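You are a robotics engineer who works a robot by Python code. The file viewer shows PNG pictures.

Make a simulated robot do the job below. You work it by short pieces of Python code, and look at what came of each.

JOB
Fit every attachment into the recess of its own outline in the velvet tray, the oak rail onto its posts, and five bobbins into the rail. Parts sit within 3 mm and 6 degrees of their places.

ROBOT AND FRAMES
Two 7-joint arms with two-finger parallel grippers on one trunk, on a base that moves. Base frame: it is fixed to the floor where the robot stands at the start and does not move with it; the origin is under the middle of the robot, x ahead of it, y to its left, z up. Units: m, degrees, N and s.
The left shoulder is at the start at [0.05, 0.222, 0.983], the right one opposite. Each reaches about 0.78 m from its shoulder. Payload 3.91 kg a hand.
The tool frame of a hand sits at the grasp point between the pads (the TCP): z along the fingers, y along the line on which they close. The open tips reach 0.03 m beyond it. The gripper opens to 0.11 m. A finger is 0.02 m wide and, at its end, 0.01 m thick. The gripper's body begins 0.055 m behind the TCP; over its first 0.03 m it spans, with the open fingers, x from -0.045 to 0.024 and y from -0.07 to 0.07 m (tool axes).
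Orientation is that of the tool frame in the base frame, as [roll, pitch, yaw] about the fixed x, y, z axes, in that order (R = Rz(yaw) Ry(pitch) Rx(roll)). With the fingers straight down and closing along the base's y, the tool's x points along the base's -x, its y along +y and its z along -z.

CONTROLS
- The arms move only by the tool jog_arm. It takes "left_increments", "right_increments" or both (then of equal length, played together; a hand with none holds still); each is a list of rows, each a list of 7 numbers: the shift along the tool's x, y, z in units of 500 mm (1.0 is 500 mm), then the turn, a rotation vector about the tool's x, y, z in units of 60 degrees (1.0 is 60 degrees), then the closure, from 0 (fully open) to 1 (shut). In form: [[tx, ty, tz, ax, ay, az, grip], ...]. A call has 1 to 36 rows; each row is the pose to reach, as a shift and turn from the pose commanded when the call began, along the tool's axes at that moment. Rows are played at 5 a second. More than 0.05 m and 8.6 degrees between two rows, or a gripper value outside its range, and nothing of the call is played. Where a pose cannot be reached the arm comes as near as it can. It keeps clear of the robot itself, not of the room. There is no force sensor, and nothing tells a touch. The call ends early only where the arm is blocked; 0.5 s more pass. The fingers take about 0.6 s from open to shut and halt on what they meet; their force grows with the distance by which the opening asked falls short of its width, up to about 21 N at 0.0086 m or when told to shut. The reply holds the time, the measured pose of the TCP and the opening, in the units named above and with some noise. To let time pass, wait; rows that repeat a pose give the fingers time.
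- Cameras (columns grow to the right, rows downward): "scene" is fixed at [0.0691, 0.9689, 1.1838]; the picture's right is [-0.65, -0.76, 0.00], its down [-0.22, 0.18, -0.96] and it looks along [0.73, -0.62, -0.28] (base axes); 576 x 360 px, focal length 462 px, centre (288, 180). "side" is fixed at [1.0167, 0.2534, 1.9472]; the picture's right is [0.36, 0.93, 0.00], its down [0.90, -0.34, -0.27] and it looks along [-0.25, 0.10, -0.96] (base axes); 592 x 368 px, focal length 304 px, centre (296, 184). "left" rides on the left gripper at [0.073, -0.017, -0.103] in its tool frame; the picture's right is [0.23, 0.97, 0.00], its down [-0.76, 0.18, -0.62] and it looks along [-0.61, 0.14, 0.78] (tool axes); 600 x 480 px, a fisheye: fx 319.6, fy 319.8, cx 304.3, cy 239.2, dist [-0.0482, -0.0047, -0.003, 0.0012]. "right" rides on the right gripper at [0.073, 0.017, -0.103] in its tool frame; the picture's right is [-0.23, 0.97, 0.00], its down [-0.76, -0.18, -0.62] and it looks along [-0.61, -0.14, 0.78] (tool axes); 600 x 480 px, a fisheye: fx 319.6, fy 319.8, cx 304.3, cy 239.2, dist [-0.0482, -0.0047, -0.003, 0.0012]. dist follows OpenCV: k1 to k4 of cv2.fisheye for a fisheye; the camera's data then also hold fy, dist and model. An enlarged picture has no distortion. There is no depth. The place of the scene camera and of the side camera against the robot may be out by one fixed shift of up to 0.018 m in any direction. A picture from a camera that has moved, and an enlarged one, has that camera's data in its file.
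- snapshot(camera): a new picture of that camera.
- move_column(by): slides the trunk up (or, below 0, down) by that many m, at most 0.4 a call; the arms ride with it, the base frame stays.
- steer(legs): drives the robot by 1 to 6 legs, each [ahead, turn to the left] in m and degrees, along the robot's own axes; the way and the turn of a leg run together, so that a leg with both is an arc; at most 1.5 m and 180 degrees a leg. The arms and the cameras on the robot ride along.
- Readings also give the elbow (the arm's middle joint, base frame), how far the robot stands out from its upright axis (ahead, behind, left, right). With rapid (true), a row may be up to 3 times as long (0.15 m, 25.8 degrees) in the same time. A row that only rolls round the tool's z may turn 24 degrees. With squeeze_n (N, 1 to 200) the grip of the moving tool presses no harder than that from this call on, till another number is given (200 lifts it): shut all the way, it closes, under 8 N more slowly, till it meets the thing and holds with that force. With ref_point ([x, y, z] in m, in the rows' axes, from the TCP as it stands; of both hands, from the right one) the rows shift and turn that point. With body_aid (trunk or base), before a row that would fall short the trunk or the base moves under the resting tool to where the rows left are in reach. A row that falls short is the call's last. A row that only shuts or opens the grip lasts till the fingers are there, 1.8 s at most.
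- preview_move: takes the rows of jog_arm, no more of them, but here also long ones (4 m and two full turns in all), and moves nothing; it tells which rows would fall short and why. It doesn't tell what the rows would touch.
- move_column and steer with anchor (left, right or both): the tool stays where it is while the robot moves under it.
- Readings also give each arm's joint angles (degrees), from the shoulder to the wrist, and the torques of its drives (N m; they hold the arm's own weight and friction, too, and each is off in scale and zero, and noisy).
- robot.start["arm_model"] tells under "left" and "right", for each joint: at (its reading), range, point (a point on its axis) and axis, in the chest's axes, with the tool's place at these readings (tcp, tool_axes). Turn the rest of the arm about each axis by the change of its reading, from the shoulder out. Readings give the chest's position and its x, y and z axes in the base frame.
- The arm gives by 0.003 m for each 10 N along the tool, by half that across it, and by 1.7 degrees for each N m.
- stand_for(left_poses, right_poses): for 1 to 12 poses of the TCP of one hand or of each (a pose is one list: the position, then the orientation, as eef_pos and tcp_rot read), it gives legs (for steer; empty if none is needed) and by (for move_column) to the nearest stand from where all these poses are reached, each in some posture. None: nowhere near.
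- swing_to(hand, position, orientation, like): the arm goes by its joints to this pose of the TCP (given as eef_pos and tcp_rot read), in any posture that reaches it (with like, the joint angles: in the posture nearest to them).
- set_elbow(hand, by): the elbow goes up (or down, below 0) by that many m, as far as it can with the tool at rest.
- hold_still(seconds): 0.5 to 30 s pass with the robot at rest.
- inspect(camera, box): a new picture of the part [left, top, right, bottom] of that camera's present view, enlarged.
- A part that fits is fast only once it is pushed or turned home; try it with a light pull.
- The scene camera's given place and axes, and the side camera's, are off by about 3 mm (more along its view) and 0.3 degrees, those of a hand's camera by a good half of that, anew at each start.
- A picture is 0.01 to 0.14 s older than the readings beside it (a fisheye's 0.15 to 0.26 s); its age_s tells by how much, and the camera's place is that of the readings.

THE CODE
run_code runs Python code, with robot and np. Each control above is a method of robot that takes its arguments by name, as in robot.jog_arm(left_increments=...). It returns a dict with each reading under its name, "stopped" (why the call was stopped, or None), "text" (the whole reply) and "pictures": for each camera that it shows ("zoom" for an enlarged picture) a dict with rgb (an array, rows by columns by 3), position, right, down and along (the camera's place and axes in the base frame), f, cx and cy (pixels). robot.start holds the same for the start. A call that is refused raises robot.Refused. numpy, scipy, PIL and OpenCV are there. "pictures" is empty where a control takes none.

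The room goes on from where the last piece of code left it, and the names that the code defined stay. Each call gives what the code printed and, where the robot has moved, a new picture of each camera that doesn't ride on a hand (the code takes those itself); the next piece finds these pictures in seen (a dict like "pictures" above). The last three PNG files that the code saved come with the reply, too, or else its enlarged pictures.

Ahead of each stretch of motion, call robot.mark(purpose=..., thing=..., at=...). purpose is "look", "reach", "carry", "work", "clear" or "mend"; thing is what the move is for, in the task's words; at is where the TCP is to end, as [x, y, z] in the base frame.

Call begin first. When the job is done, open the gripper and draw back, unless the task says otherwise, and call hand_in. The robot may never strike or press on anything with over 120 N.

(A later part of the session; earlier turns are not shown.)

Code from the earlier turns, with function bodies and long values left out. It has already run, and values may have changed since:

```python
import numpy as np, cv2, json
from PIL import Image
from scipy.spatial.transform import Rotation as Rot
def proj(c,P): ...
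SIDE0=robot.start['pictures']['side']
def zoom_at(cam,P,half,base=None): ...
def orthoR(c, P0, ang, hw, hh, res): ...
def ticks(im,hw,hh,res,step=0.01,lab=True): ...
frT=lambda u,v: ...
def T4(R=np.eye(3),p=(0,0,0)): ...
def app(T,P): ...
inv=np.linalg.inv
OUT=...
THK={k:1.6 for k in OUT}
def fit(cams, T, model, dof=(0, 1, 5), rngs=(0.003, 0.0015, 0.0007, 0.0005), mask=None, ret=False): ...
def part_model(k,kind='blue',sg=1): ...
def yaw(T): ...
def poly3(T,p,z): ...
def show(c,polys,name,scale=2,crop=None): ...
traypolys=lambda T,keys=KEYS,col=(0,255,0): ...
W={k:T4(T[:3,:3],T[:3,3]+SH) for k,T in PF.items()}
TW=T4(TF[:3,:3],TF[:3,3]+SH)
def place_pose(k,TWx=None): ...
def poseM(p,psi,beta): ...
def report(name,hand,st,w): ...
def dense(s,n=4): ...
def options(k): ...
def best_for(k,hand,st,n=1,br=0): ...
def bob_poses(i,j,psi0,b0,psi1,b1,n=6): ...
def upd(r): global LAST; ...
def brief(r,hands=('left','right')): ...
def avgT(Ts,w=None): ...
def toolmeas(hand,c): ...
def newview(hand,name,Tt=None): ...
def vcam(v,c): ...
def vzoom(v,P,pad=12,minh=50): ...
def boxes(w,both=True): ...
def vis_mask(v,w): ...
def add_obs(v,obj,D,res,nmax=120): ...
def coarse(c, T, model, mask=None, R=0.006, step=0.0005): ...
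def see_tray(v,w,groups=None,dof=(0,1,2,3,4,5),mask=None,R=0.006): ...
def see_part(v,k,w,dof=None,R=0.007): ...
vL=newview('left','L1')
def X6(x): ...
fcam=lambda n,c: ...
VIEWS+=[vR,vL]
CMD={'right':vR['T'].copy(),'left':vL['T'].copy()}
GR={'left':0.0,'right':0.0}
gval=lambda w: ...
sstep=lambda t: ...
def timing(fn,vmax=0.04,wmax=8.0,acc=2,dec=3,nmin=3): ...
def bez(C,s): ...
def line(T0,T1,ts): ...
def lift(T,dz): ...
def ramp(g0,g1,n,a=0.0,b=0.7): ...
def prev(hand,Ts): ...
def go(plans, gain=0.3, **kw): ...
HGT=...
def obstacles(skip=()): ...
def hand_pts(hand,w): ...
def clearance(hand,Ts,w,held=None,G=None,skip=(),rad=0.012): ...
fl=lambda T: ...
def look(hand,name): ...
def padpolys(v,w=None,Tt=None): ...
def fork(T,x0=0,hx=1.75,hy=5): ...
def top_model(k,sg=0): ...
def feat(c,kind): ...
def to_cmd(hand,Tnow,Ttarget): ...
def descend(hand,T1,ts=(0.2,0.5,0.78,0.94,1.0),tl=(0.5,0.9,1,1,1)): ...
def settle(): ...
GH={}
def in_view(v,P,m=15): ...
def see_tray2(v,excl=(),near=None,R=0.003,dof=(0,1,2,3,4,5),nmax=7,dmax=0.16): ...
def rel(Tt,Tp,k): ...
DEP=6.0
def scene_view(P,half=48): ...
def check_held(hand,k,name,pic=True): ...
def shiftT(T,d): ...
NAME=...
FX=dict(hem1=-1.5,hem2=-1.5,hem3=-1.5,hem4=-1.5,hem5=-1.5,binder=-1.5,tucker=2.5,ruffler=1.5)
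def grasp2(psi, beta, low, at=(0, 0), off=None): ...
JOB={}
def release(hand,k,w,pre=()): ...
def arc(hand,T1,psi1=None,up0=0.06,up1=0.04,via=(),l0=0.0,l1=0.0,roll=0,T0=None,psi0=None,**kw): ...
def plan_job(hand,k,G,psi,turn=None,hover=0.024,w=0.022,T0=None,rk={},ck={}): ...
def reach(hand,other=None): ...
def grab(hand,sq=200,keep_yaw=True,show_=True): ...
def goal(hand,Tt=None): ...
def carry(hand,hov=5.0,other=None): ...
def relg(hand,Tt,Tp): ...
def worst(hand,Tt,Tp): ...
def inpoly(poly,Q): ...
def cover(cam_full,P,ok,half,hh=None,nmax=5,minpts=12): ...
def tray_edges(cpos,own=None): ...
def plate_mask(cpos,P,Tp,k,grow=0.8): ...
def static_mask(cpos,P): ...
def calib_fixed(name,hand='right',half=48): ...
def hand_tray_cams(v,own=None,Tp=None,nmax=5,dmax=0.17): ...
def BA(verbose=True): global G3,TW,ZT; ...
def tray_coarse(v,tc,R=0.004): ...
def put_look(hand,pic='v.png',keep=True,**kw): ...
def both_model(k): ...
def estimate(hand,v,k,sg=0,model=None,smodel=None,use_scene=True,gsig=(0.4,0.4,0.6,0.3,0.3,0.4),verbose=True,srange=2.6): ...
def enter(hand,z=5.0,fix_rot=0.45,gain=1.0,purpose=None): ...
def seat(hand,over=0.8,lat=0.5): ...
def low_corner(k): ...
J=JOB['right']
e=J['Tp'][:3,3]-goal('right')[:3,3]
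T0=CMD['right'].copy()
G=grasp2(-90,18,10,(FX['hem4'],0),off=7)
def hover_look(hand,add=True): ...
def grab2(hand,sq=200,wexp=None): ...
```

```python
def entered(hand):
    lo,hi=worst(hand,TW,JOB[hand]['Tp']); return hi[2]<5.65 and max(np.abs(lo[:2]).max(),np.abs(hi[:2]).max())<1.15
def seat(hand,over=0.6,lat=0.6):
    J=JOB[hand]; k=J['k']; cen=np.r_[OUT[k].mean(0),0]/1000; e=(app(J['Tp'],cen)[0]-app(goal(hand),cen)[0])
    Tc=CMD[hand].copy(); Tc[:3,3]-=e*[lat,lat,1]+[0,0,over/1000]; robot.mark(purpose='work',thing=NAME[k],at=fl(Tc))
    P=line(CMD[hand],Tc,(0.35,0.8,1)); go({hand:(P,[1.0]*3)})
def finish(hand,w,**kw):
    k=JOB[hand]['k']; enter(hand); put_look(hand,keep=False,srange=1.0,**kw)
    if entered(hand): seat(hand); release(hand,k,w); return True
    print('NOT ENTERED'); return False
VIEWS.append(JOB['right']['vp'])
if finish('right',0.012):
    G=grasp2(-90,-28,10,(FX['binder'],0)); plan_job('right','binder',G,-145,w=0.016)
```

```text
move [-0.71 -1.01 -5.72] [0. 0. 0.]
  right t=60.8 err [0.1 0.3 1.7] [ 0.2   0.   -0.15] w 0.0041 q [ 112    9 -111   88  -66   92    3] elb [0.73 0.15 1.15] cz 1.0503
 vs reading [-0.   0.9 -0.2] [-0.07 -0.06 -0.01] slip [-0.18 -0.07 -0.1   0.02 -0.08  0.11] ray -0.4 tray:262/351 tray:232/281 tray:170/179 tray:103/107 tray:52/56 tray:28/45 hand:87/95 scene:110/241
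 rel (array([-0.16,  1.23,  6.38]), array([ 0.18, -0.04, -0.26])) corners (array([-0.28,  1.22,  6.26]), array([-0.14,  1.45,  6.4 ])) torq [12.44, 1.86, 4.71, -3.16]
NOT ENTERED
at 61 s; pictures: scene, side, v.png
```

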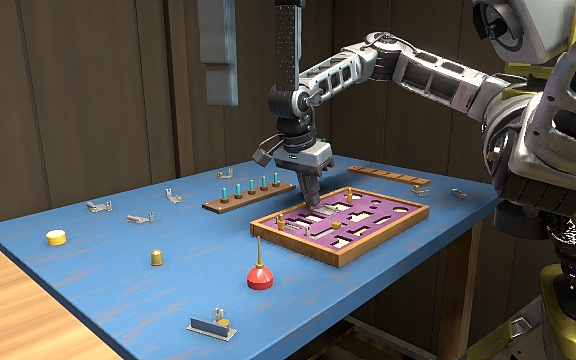

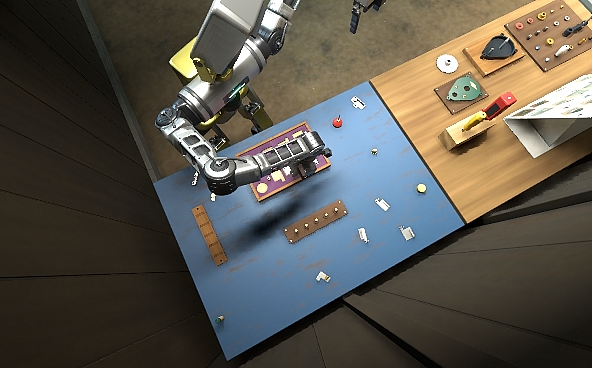

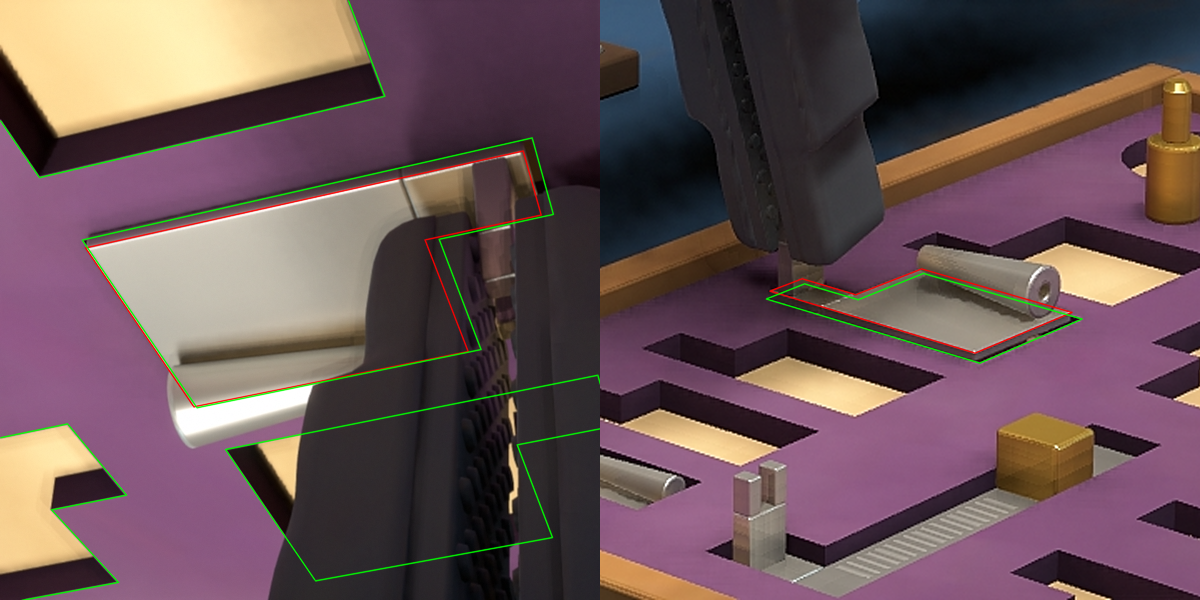

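```python
def slide(hand,gain=1.1,dz=0.0):
    J=JOB[hand]; k=J['k']; lo,hi=worst(hand,TW,J['Tp']); e=(lo+hi)/2; T1=shiftT(CMD[hand],(-gain*e[0],-gain*e[1],dz)); print('slide',-gain*e[:2],dz)
    robot.mark(purpose='work',thing=NAME[k],at=fl(T1)); go({hand:(line(CMD[hand],T1,(0.6,1)),[1.0]*2)}); settle()
slide('right'); put_look('right',keep=False,srange=1.0)
if entered('right'):
    seat('right'); release('right','hem4',0.012)
    G=grasp2(-90,-28,10,(FX['binder'],0)); plan_job('right','binder',G,-145,w=0.016)
```

```text
slide [ 0.231  -1.4685] 0.0
  right t=62.0 err [ 1. -0.  1.] [-0.01  0.07 -0.18] w 0.0041 q [ 112    9 -111   88  -66   92    3] elb [0.73 0.15 1.15] cz 1.0503
 vs reading [-0.6  0.6 -1.1] [-0.13  0.08 -0.07] slip [-0.19 -0.04  0.05  0.1  -0.08 -0.03] ray -0.0 tray:242/349 tray:227/279 tray:166/176 tray:105/110 tray:40/54 tray:44/46 hand:84/95 scene:118/208
 rel (array([ 0.42, -0.85,  5.47]), array([ 0.21, -0.01, -0.39])) corners (array([ 0.24, -0.87,  5.36]), array([ 0.46, -0.51,  5.49])) torq [13.24, 1.82, 4.88, -3.89]
  right t=63.4 err [0.8 0.4 1.8] [ 0.   -0.02 -0.15] w 0.0041 q [ 111    9 -112   88  -67   92    3] elb [0.73 0.15 1.15] cz 1.0504
  right t=64.0 err [0.4 0.9 1.5] [ 0.   -0.02 -0.15] w 0.0117 q [ 111    9 -112   88  -67   91    3] elb [0.73 0.15 1.15] cz 1.0503
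reach 14 [1, 26, 48, 81, 86, 87, 46, 42, 80, 74, 52, 30, 18, 11]
carry 17 [13, 39, 53, 62, 68, 30, 75, 77, 78, 53, 61, 75, 38, 32, 27, 6, -1] at put [7]
every row is in reach
at 64 s; pictures: scene, side, v.png
```

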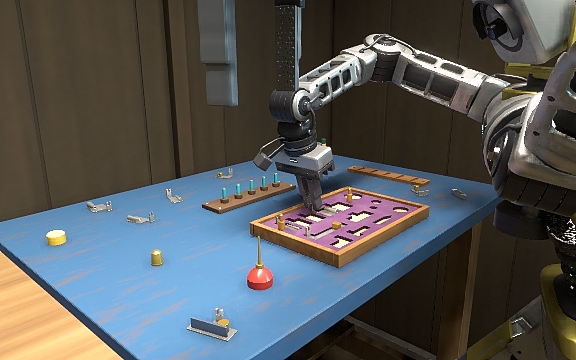

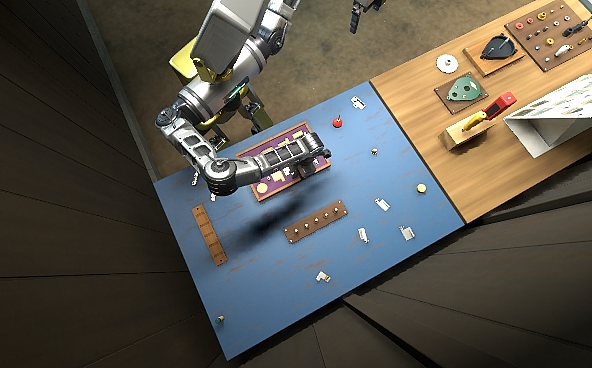

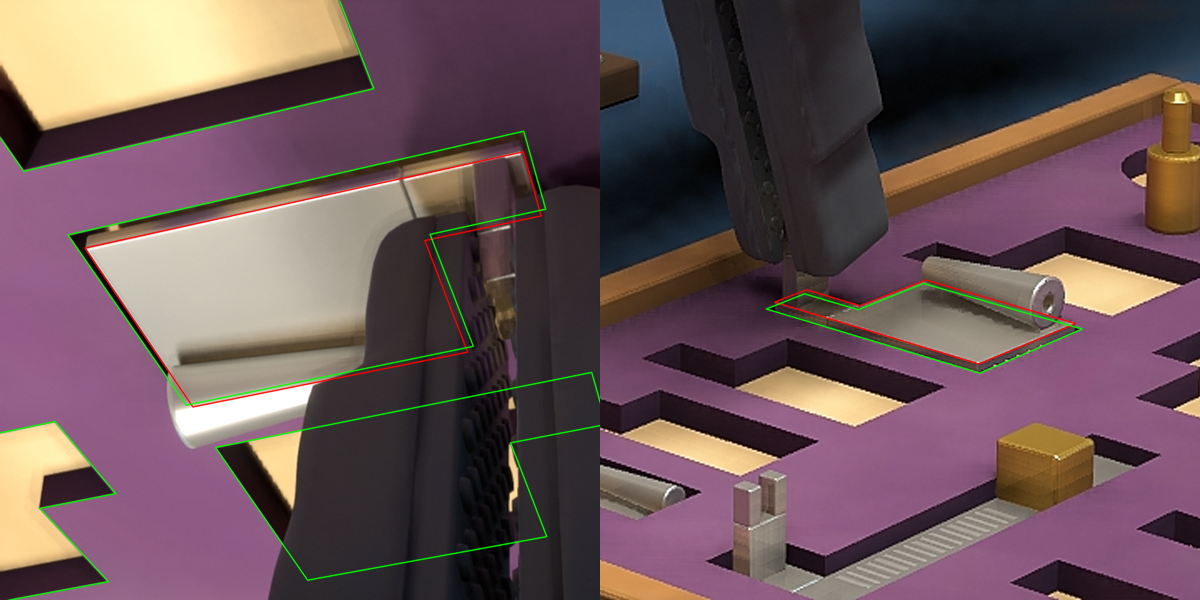

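```python
def check_placed(keys,pic='c.png'):
    ims=[]
    for k in keys:
        T0=place_pose(k); P=poly3(T0,OUT[k],3).mean(0); c=fcam('side',zoom_at('side',P,48,base=fcam('side',SIDE0))); cs=scene_view(P)
        pol=[(poly3(T0,OUT[k],THK[k] if THK[k]<20 else 6),(255,0,0))]; u,w_=(proj(c,P)[0]*2).astype(int); a=np.pad(show(c,pol,None,2),((200,200),(200,200),(0,0)))[w_+70:w_+330,u+70:u+330]
        u,w_=(proj(cs,P)[0]*1.3).astype(int); b=np.pad(show(cs,pol,None,1.3),((200,200),(200,200),(0,0)))[w_+50:w_+310,u+10:u+390]; ims.append(np.hstack([a,b]))
    if len(ims)%2 and len(ims)>1: ims.append(np.zeros_like(ims[0]))
    Image.fromarray(np.vstack([np.hstack(ims[i:i+2]) for i in range(0,len(ims),2)])).save(pic)
reach('right'); check_placed(['hem4','hem1']); hover_look('right'); grab2('right',14,0.0038); print('corner',low_corner('binder')); carry('right'); put_look('right',keep=False)
```

```text
right t=67.3 err [ 0.5 -0.5  1.4] [0.14 0.1  0.08] w 0.0155 q [  97   21 -108   30  -73   60    1] elb [0.76 0.1  1.08] cz 1.0486
 silhouette [-0.29 -0.62  0.  ] n=71 inl=99% med=0.03mm
 top [-0.53 -0.71  0.  ] n=72 inl=69% med=0.02mm
move [ -0.4  -0.4 -25.6] 0.24
  right t=70.3 err [0.4 1.2 1.9] [0.14 0.1  0.18] w 0.0036 q [  95   21 -109   32  -74   57    1] elb [0.76 0.1  1.06] cz 1.0486
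in hand vs plan [-0.12  0.48  0.1 ] [ 0.05 -0.09  0.11] n=54 inl=81% med=0.03mm w 0.0035
corner 9.91
  right t=74.6 err [-1.1  0.3  1.1] [-0.15 -0.02  0.09] w 0.0035 q [ 116   19 -108  125  -92   46   40] elb [0.74 0.1  1.17] cz 1.0489
 vs reading [-0.2  0.1  0.1] [ 0.01 -0.01  0.01] slip [ 0.22 -0.08  0.84 -0.18 -0.07 -0.01] ray 1.6 tray:140/164 tray:56/57 tray:24/24 hand:36/67 scene:141/207
 rel (array([-0.89, -0.46, 12.66]), array([-0.45, -0.06, -0.05])) corners (array([-0.89, -0.47, 12.36]), array([-0.86, -0.44, 12.71])) torq [10.62, 1.76, 5.33, -3.64]
at 75 s; pictures: scene, side, c.png, g.png, v.png
```

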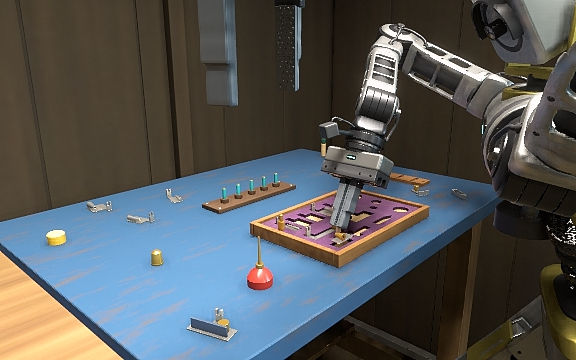

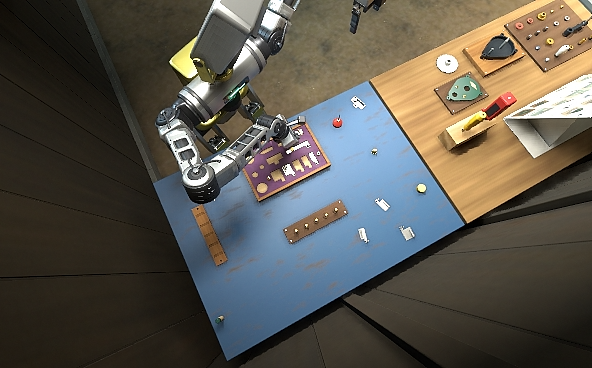

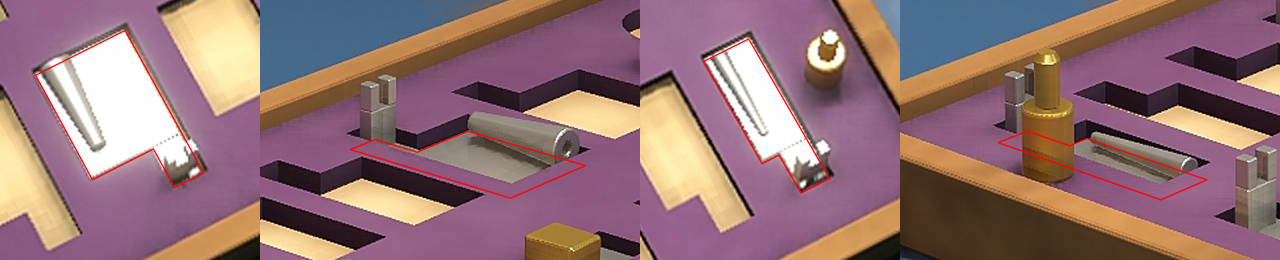

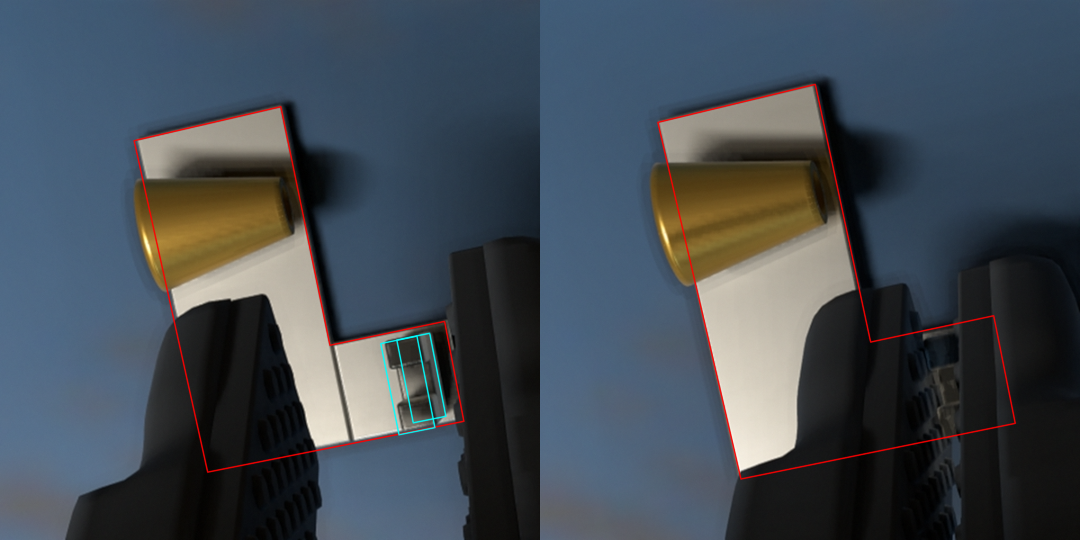

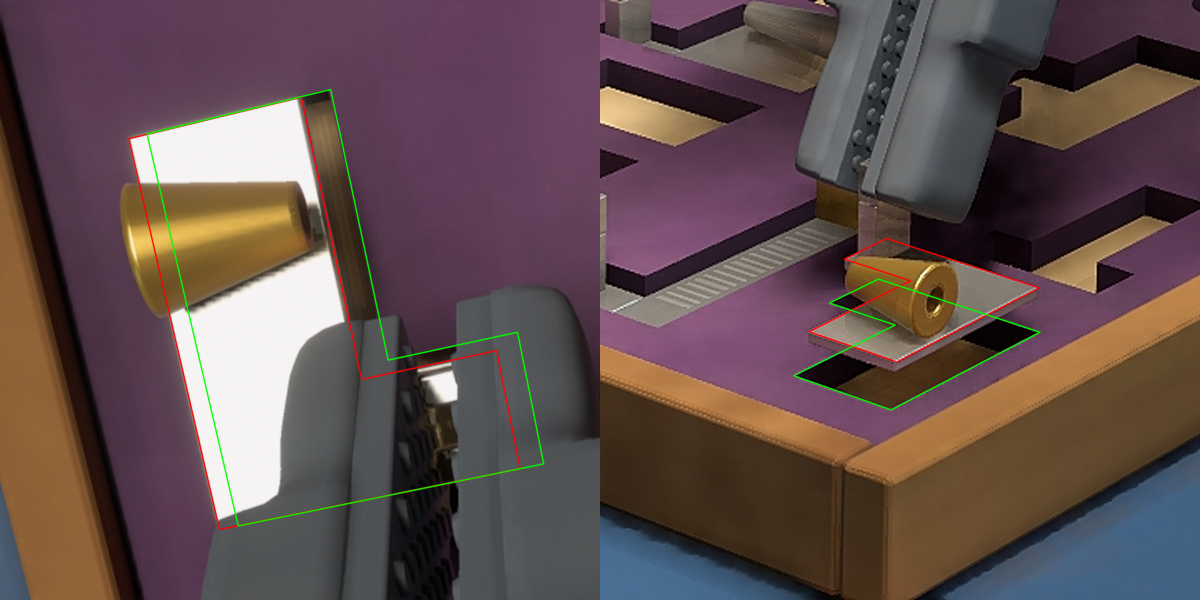

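```python
PROF=dict(case=dict(near=[(7.5,0)],side=[(7.5,z) for z in np.arange(2,37,1.5)],far=[]),
 wax=dict(near=[(15,0)],side=[(15,z) for z in np.arange(1,14.5,1)],far=[(15,14.8)]),
 thimble=dict(near=[(10,0.3)],side=[(10,z) for z in (0.5,1,1.5)],far=[]),
 oil=dict(near=[(19,0)],side=[(19,z) for z in np.arange(1,11,1)],far=[]))
def round_model(k,kind='blue',sg=1):
    pr=PROF[k]
    def m(c,T):
        o=app(inv(T),c['position'])[0]*1000; a0=np.arctan2(o[1],o[0]); d=np.hypot(o[0],o[1]); P=[];A=[]
        for r,z in pr['near']:
            for a in a0+np.linspace(-1,1,40)*np.arccos(min(0.9,r/d))*0.95: P.append((r*np.cos(a),r*np.sin(a),z)); A.append(a)
        for r,z in pr['far']:
            for a in a0+np.pi+np.linspace(-1,1,30)*1.4: P.append((r*np.cos(a),r*np.sin(a),z)); A.append(a)
        for r,z in pr['side']:
            for s in (-1,1): a=a0+s*np.arccos(min(0.9,r/d)); P.append((r*np.cos(a),r*np.sin(a),z)); A.append(a)
        A=np.array(A); return np.array(P)/1000,np.c_[np.cos(A),np.sin(A),0*A],kind,sg
    return m
def dots(im,c,P,scale,col=(255,0,0)):
    for u in proj(c,P)*scale-0.5: cv2.circle(im,(int(u[0]*16),int(u[1]*16)),16,col,-1,cv2.LINE_AA,4)
    return im
VIEWS.append(JOB['right']['vp'])
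if finish('right',0.011):
    W['case'][:3,:3]=np.eye(3); G=grasp2(-45,22,24,off=10); plan_job('right','case',G,-45,turn=0,hover=0.036,w=0.03,ck=dict(up0=0.06))
```

```text
move [ 0.82  0.55 -7.56] [0. 0. 0.]
  right t=76.2 err [-0.4  1.1  1.8] [ 0.16 -0.07 -0.05] w 0.0035 q [ 115   19 -109  125  -94   45   40] elb [0.74 0.1  1.17] cz 1.049
 vs reading [-0.2 -0.6 -0. ] [-0.02  0.   -0.05] slip [-0.06  0.04  0.07  0.05 -0.09  0.08] ray 1.0 tray:131/156 tray:56/57 tray:29/33 tray:24/24 hand:36/67 scene:146/207
 rel (array([1.2 , 1.21, 6.4 ]), array([ 0.08, -0.29,  0.02])) corners (array([1.18, 1.2 , 6.24]), array([1.2 , 1.21, 6.42])) torq [8.72, 0.7, 3.73, -2.83]
NOT ENTERED
at 77 s; pictures: scene, side, v.png
```

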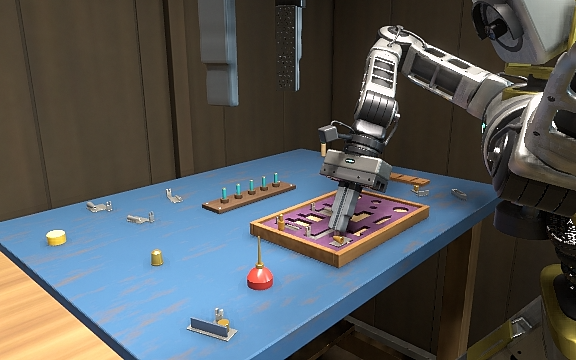

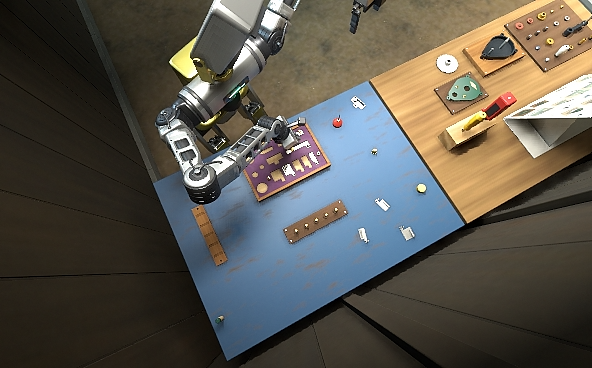

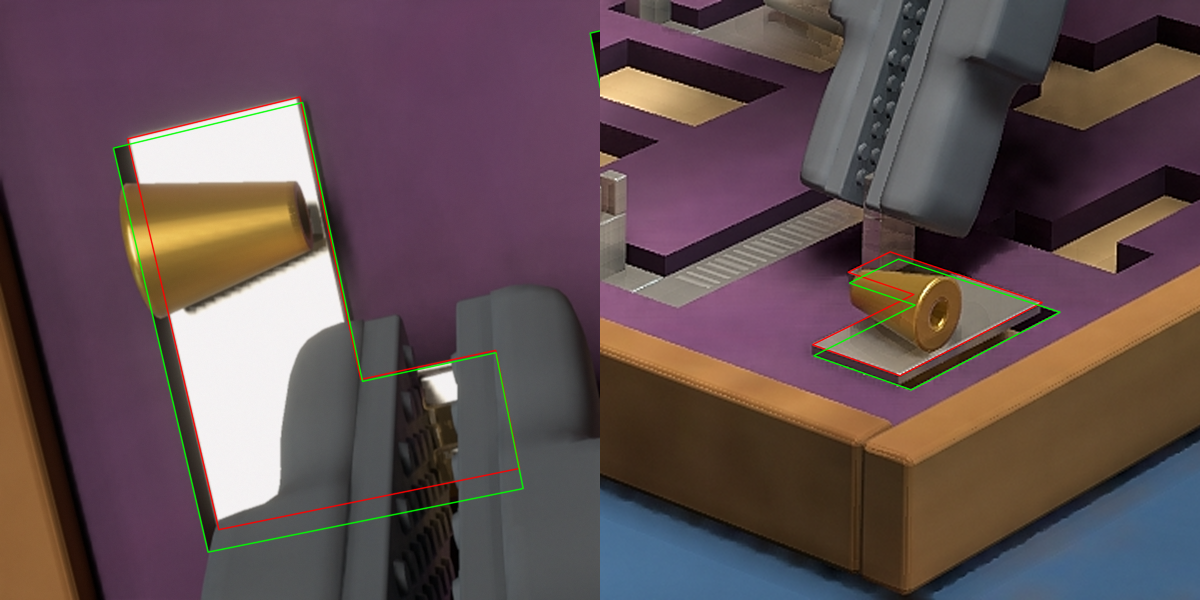

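```python
slide('right',gain=0.9); put_look('right',keep=False,srange=1.0)
def carry(hand,hov=4.0,other=None,tail=(3.2,1.4,0.4,0)):
    J=JOB[hand]; k=J['k']; B=goal(hand)@GH[k]; Hh=lift(B,(DEP+hov)/1000)
    P=arc(hand,lift(Hh,0.006),J['psi']+J['turn'],dec=2.4,**J['ck'])+[lift(Hh,t/1000) for t in tail]; t=prev(hand,P+[B])
    if 'every row' not in t: print(t); raise Exception('preview')
    robot.mark(purpose='carry',thing=NAME[k],at=fl(B)); pl={hand:(P,[1.0]*len(P))}
    if other: pl.update(other)
    go(pl); settle()
if entered('right'):
    seat('right'); release('right','binder',0.011)
    W['case'][:3,:3]=np.eye(3); G=grasp2(-45,22,24,off=10); plan_job('right','case',G,-45,turn=0,hover=0.036,w=0.03,ck=dict(up0=0.06))
```

```text
slide [-1.071  -1.0845] 0.0
  right t=77.4 err [-1.6  0.3  0.1] [-0.03 -0.19 -0.1 ] w 0.0035 q [ 115   19 -109  125  -95   45   41] elb [0.74 0.1  1.17] cz 1.0487
 vs reading [ 0.6  0.2 -1. ] [0.06 0.03 0.03] slip [0.03 0.02 0.16 0.16 0.03 0.11] ray 0.6 tray:112/160 tray:68/68 tray:52/53 tray:19/19 tray:14/17 hand:39/67 scene:63/102
 rel (array([-0.11, -0.39,  4.17]), array([-0.04, -0.11,  0.03])) corners (array([-0.13, -0.41,  4.09]), array([-0.1 , -0.39,  4.18])) torq [10.43, 1.35, 5.27, -3.44]
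  right t=78.8 err [ 0.4 -0.3  1. ] [ 0.06 -0.09 -0.05] w 0.0035 q [ 115   19 -110  125  -96   45   42] elb [0.74 0.1  1.16] cz 1.0489
  right t=79.4 err [-1.2 -0.   0.2] [ 0.06 -0.09 -0.15] w 0.0108 q [ 115   19 -110  125  -96   45   42] elb [0.74 0.1  1.16] cz 1.0488
reach 21 [0, 26, 37, 44, 49, 88, 66, 69, 74, 98, 100, 101, 100, 99, 98, 95, 92, 86, 30, 40, 33]
carry 18 [13, 34, 45, 53, 58, 63, 66, 69, 71, 72, 73, 70, 46, 70, 65, 52, 32, 24] at put [36]
every row is in reach
at 79 s; pictures: scene, side, v.png
```

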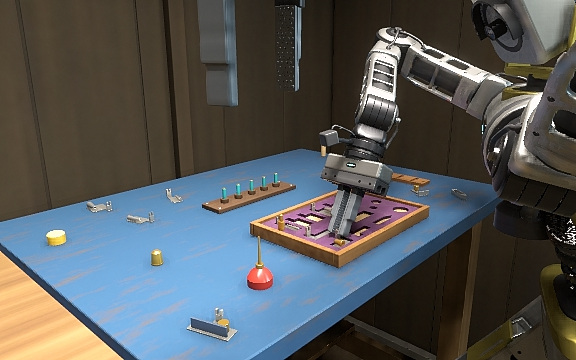

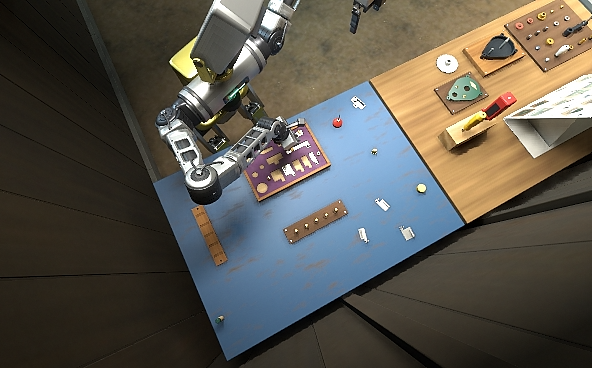

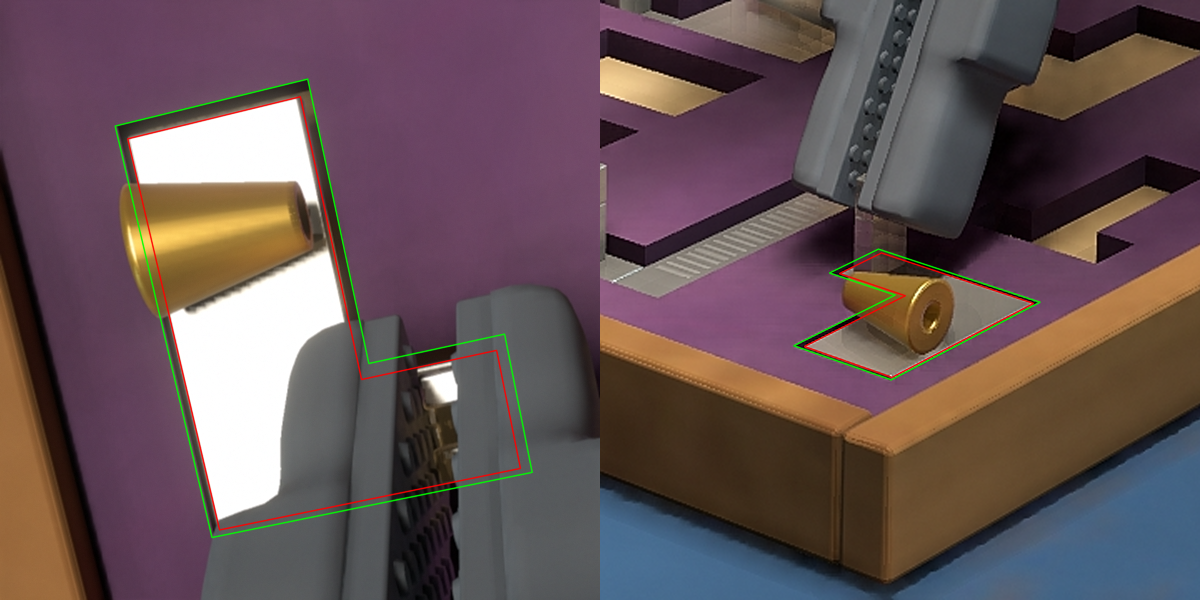

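```python
def hover_round(hand,held=False):
    J=JOB[hand]; k=J['k']; v=look(hand,hand[0].upper()+'_'+k); mk=vis_mask(v,v['w']); T0=W[k] if not held else T4(W[k][:3,:3],J['Tt'][:3,3]+(v['T'][:3,3]-J['A2'][:3,3])*[1,1,0])
    c=vcam(v,vzoom(v,np.vstack([poly3(T0,OUT[k],0),poly3(T0,OUT[k]*0.5,min(55,HGT[k]))]),pad=8)); m=round_model(k,'bluediff')
    T=coarse(c,T0,m,mk,0.004); T,info,D,res=fit(c,T,m,dof=(0,1),rngs=(0.001,0.0007,0.0005),mask=mk,ret=True); print(' round',((T[:3,3]-T0[:3,3])*1000).round(2),info)
    im=show(c,[],None,0.9); dots(im,c,app(T,m(c,T)[0]),0.9)
    if held:
        GH[k]=inv(T)@v['T']; d=J['G']@inv(GH[k]); print('in hand vs plan',(d[:3,3]*1000).round(2),'w',v['w']); J['v2']=v; im=np.hstack([J['im'],im])
    else: J.update(v=v,T=T,c=c,im=im)
    cs=scene_view(W[k][:3,3]+[0,0,0.03]); b=show(cs,[],None,540/360); dots(b,cs,app(T,m(cs,T)[0]),540/360)
    Image.fromarray(np.hstack([im,b[:,160:700]])).save('g.png')
plan_job('right','case',G,-45,turn=0,hover=0.036,w=0.03,ck=dict(up0=0.06),rk=dict(l1=0.012,up1=0.05))
reach('right'); check_placed(['binder','tucker']); hover_round('right')
```

```text
reach 21 [0, 26, 37, 44, 49, 88, 66, 68, 73, 98, 100, 101, 100, 100, 98, 96, 93, 88, 32, 40, 33]
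carry 18 [13, 34, 45, 53, 58, 63, 66, 69, 71, 72, 73, 70, 46, 70, 65, 52, 32, 24] at put [36]
every row is in reach
  right t=84.2 err [ 0.7 -0.  -0. ] [ 0.07 -0.07 -0.06] w 0.0296 q [ 107   48 -117   40  -92   80 -117] elb [ 0.75 -0.04  1.1 ] cz 1.0491
 round [ 1.21 -1.38  0.  ] n=88 inl=100% med=0.01mm
at 85 s; pictures: scene, side, c.png, g.png
```

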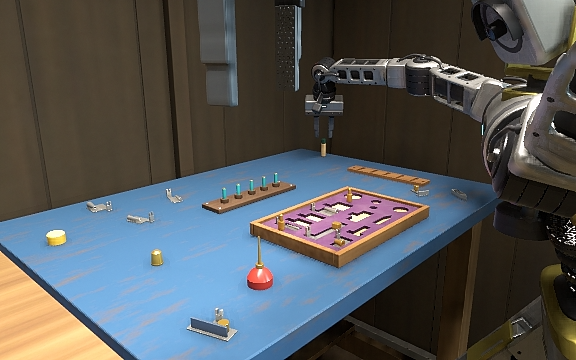

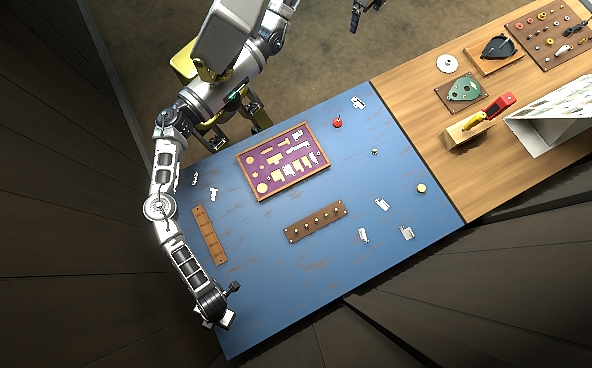

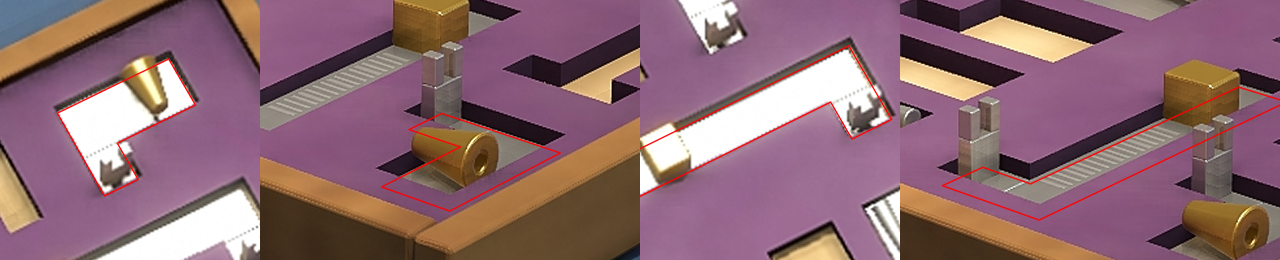

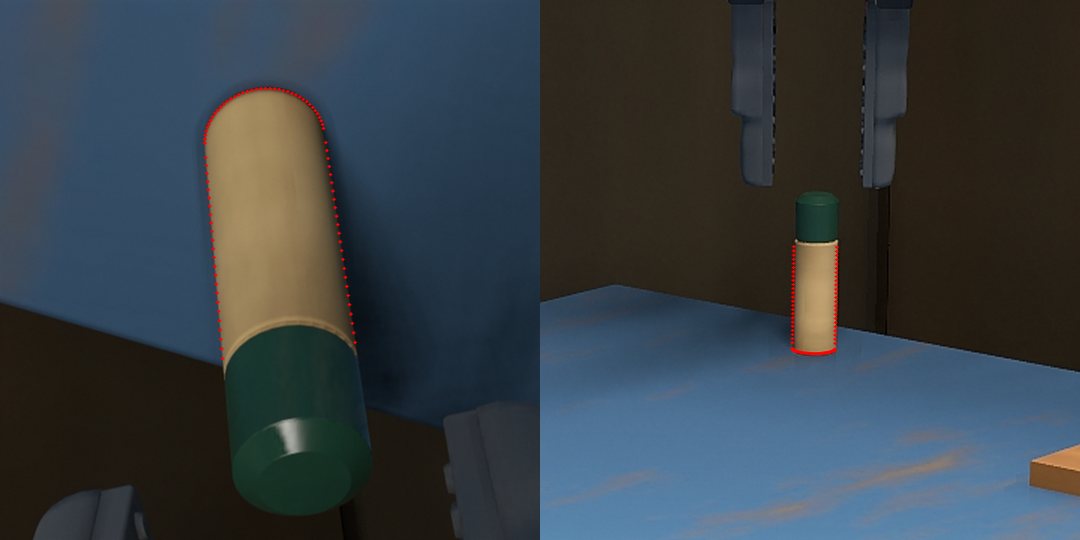

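```python
def grab_round(hand,sq=10,w=None):
    J=JOB[hand]; v=J['v']; T=J['T']; A=T@J['G']; Ac=to_cmd(hand,v['T'],A); ang=np.degrees(Rot.from_matrix(Ac[:3,:3]@CMD[hand][:3,:3].T).magnitude())
    if ang<0.5: Ac[:3,:3]=CMD[hand][:3,:3]
    print('move',((Ac[:3,3]-CMD[hand][:3,3])*1000).round(1),round(ang,2)); P=descend(hand,Ac)
    go({hand:(P+[Ac,Ac],[GR[hand]]*(len(P)+1)+[1.0])},squeeze_n=sq); settle(); J['Tt']=T; J['A2']=A; hover_round(hand,True)
def rk_(k): return dict(model=round_model(k,'lum',0),smodel=round_model(k,'lum',0),gsig=(0.4,0.4,0.6,0.4,0.4,0.01))
def put_round(hand,pic='v.png',**kw):
    J=JOB[hand]; k=J['k']; put_look(hand,pic=None,keep=False,**{**rk_(k),**kw}); Tp=J['Tp']; c=J['cp']; cs=scene_view(Tp[:3,3]+[0,0,0.012]); m=round_model(k)
    a=dots(show(c,traypolys(TW),None,1),c,app(Tp,m(c,Tp)[0]),1); b=dots(show(cs,traypolys(TW,[k]),None,600/360),cs,app(Tp,m(cs,Tp)[0]),600/360)
    Image.fromarray(np.hstack([a,b[:,180:780]])).save(pic)
grab_round('right'); assert 0.0135<LAST['right_width']<0.0165
carry('right'); put_round('right')
```

```text
move [  0.9  -1.  -36.4] 0.12
  right t=86.9 err [ 1.  -0.4  0.5] [ 0.07 -0.07 -0.16] w 0.0148 q [ 103   49 -117   41  -92   76 -115] elb [ 0.75 -0.05  1.09] cz 1.0491
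 round [-0.16  0.1   0.  ] n=58 inl=100% med=0.03mm
in hand vs plan [-0.21  0.05 -0.25] w 0.0147
  right t=92.0 err [ 0.2 -0.3  0.6] [ 0.    0.   -0.06] w 0.0147 q [ 120   19 -106  126  -72   91   -7] elb [0.73 0.09 1.19] cz 1.0508
 vs reading [-1.3  1.5 -0.3] [-0.02  0.04  0.01] slip [-0.14  0.16  0.63  0.08 -0.04  0.  ] ray 0.8 tray:225/240 tray:113/116 tray:82/90 tray:42/67 tray:25/35 tray:28/28 hand:43/56 scene:38/62
 rel (array([-0.78,  1.13, 11.29]), array([ 0.17, -0.01, -0.02])) corners (array([-0.78,  1.13, 11.27]), array([-0.77,  1.14, 11.31])) torq [9.93, 0.99, 4.2, -3.55]
at 93 s; pictures: scene, side, g.png, v.png
```

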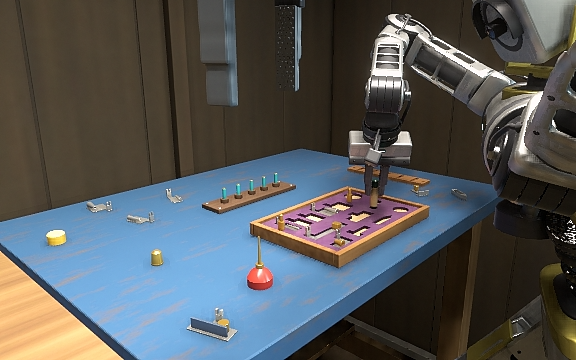

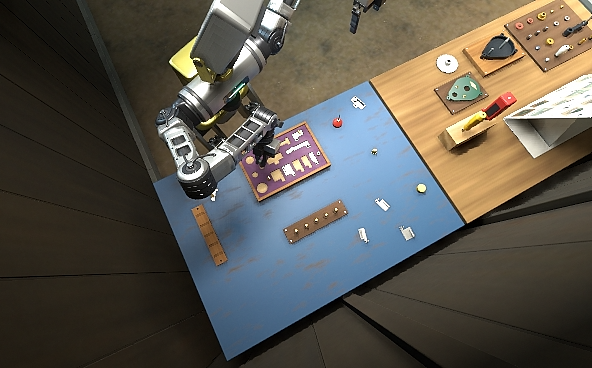

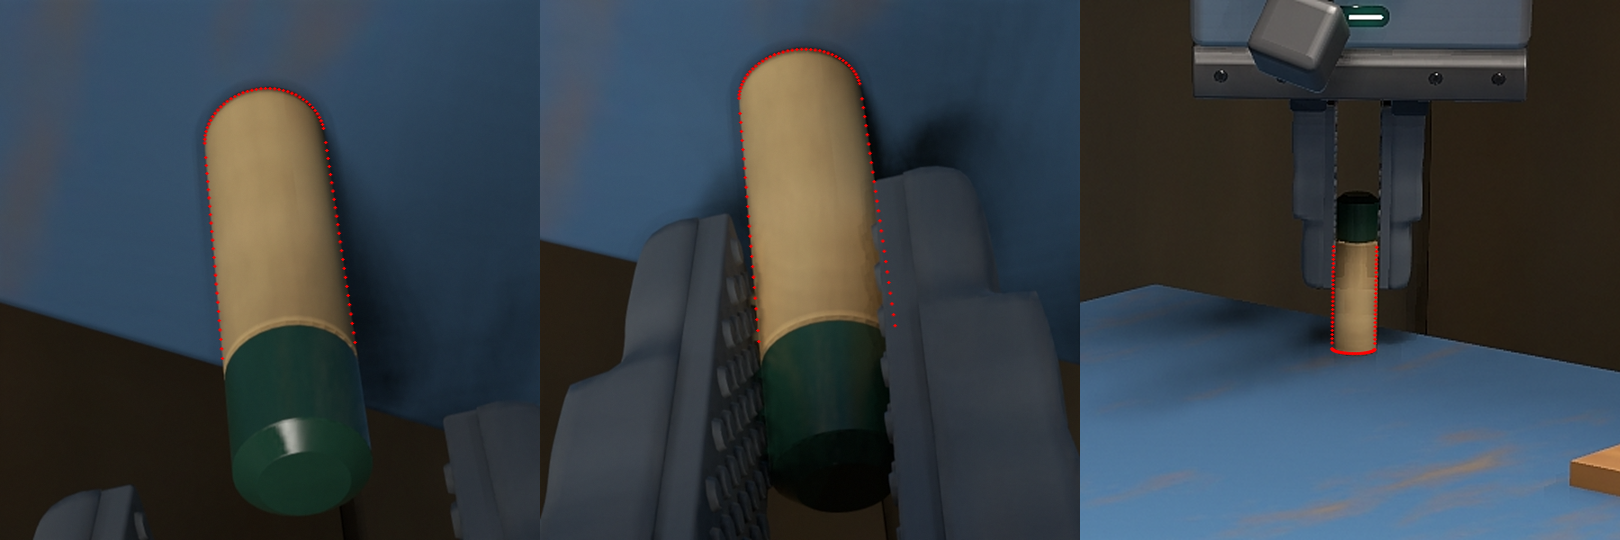

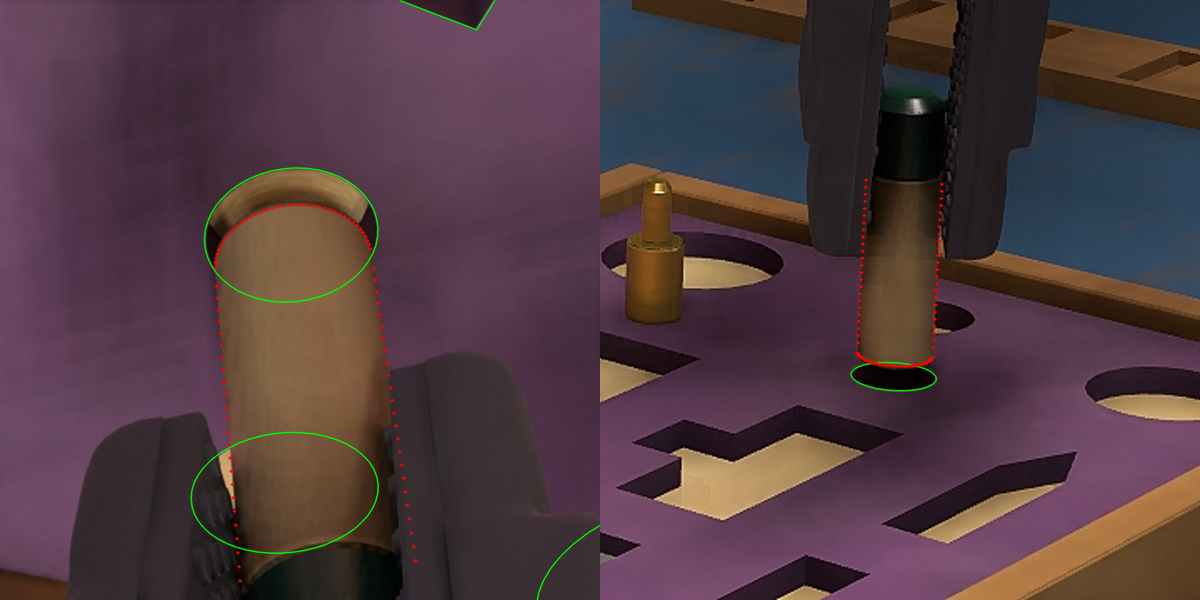

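```python
VIEWS.append(JOB['right']['vp'])
enter('right'); put_round('right',srange=0.6); print(entered('right'))
```

```text
move [ 0.91 -1.03 -6.29] [0. 0. 0.]
  right t=93.6 err [-0.8 -0.2 -0. ] [ 0.    0.   -0.06] w 0.0147 q [ 120   18 -108  127  -73   90   -7] elb [0.73 0.09 1.19] cz 1.0506
 vs reading [-0.9  1.  -0.7] [-0.11  0.    0.04] slip [-0.02  0.02 -0.04 -0.07  0.09  0.  ] ray -0.6 tray:222/233 tray:110/113 tray:65/72 tray:63/66 tray:36/37 tray:21/32 hand:17/17 scene:9/22
 rel (array([0.07, 0.08, 3.5 ]), array([ 0.12, -0.01, -0.04])) corners (array([0.06, 0.07, 3.48]), array([0.07, 0.09, 3.51])) torq [9.74, 0.81, 4.18, -3.36]
True
at 94 s; pictures: scene, side, v.png
```

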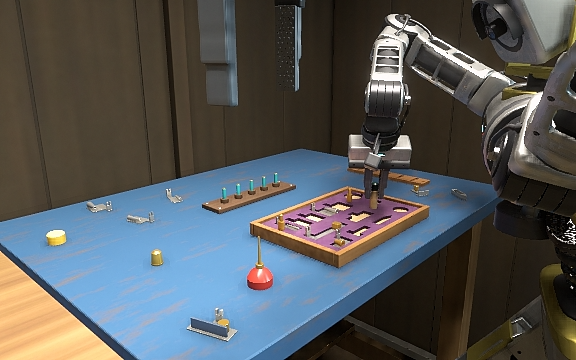

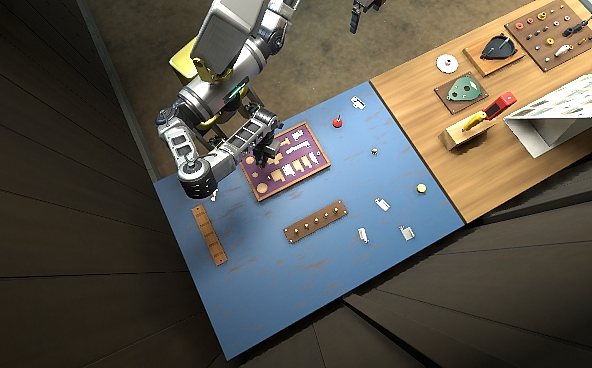

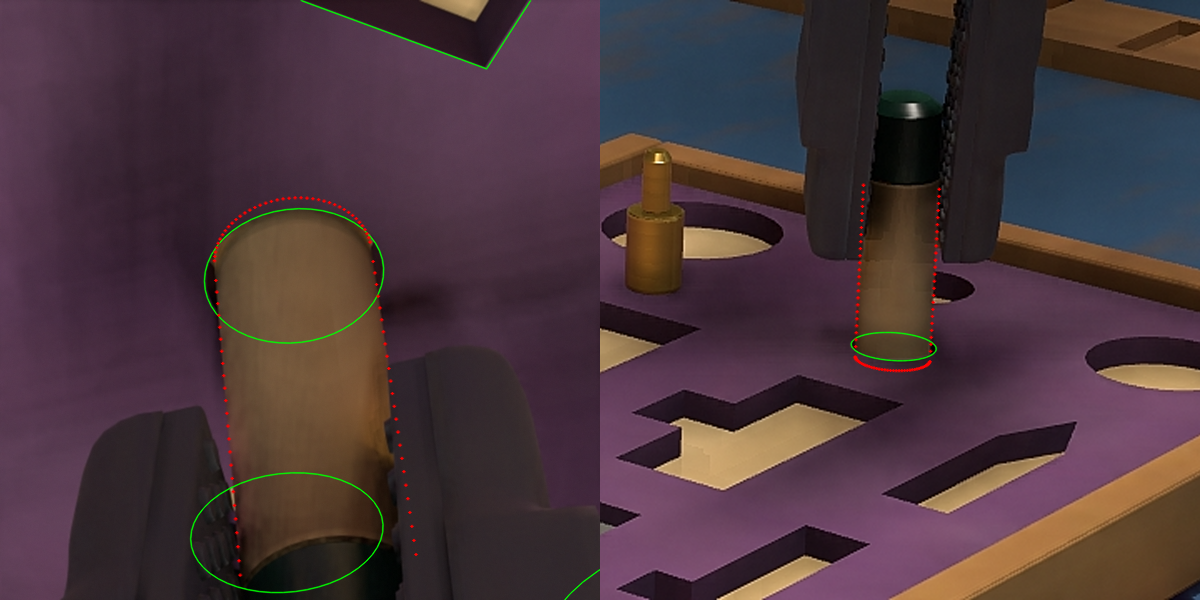

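```python
seat('right',over=1.3); release('right','case',0.027)
Tpark=poseM(np.r_[frT(0.245,0.235),0.985],-186,0)
P=arc('right',Tpark,-186,l0=0.04,up0=0.04,up1=0.0); print(len(P),clearance('right',P,0.027,rad=0.004)); t=prev('right',P); print(t)
assert 'every row' in t
robot.mark(purpose='clear',thing=NAME['case'],at=fl(Tpark)); go({'right':(P,[GR['right']]*len(P))})
cL=vcam(vL,vL['z'][-1]); Wr=W['ruffler']
ims=[ticks(orthoR(cL,app(Wr,[-0.01,0,z/1000])[0],yaw(Wr),0.035,0.025,0.000125),0.035,0.025,0.000125,0.005) for z in (13,15,19.6)]
Image.fromarray(np.hstack(ims)).save('t.png'); check_placed(['case'])
```

```text
right t=94.8 err [-0.5  1.   2.2] [ 0.06 -0.2   0.01] w 0.0147 q [ 120   18 -108  127  -74   89   -7] elb [0.73 0.1  1.19] cz 1.0507
  right t=95.4 err [0.9 0.8 0.2] [-0.01 -0.27  0.01] w 0.0269 q [ 120   18 -108  127  -74   89   -6] elb [0.73 0.1  1.19] cz 1.0505
22 [48, 76, 84, 90, 48, 64, 101, 103, 85, 87, 83, 84, 85, 109, 112, 113, 113, 114, 114, 114, 114, 114]
every row is in reach
  right t=100.4 err [-0.1  0.8 -0.4] [-0.19  0.12 -0.5 ] w 0.0269 q [ 143   66 -126  120  -66   93   81] elb [ 0.67 -0.15  1.15] cz 1.0506
at 100 s; pictures: scene, side, t.png, c.png
```

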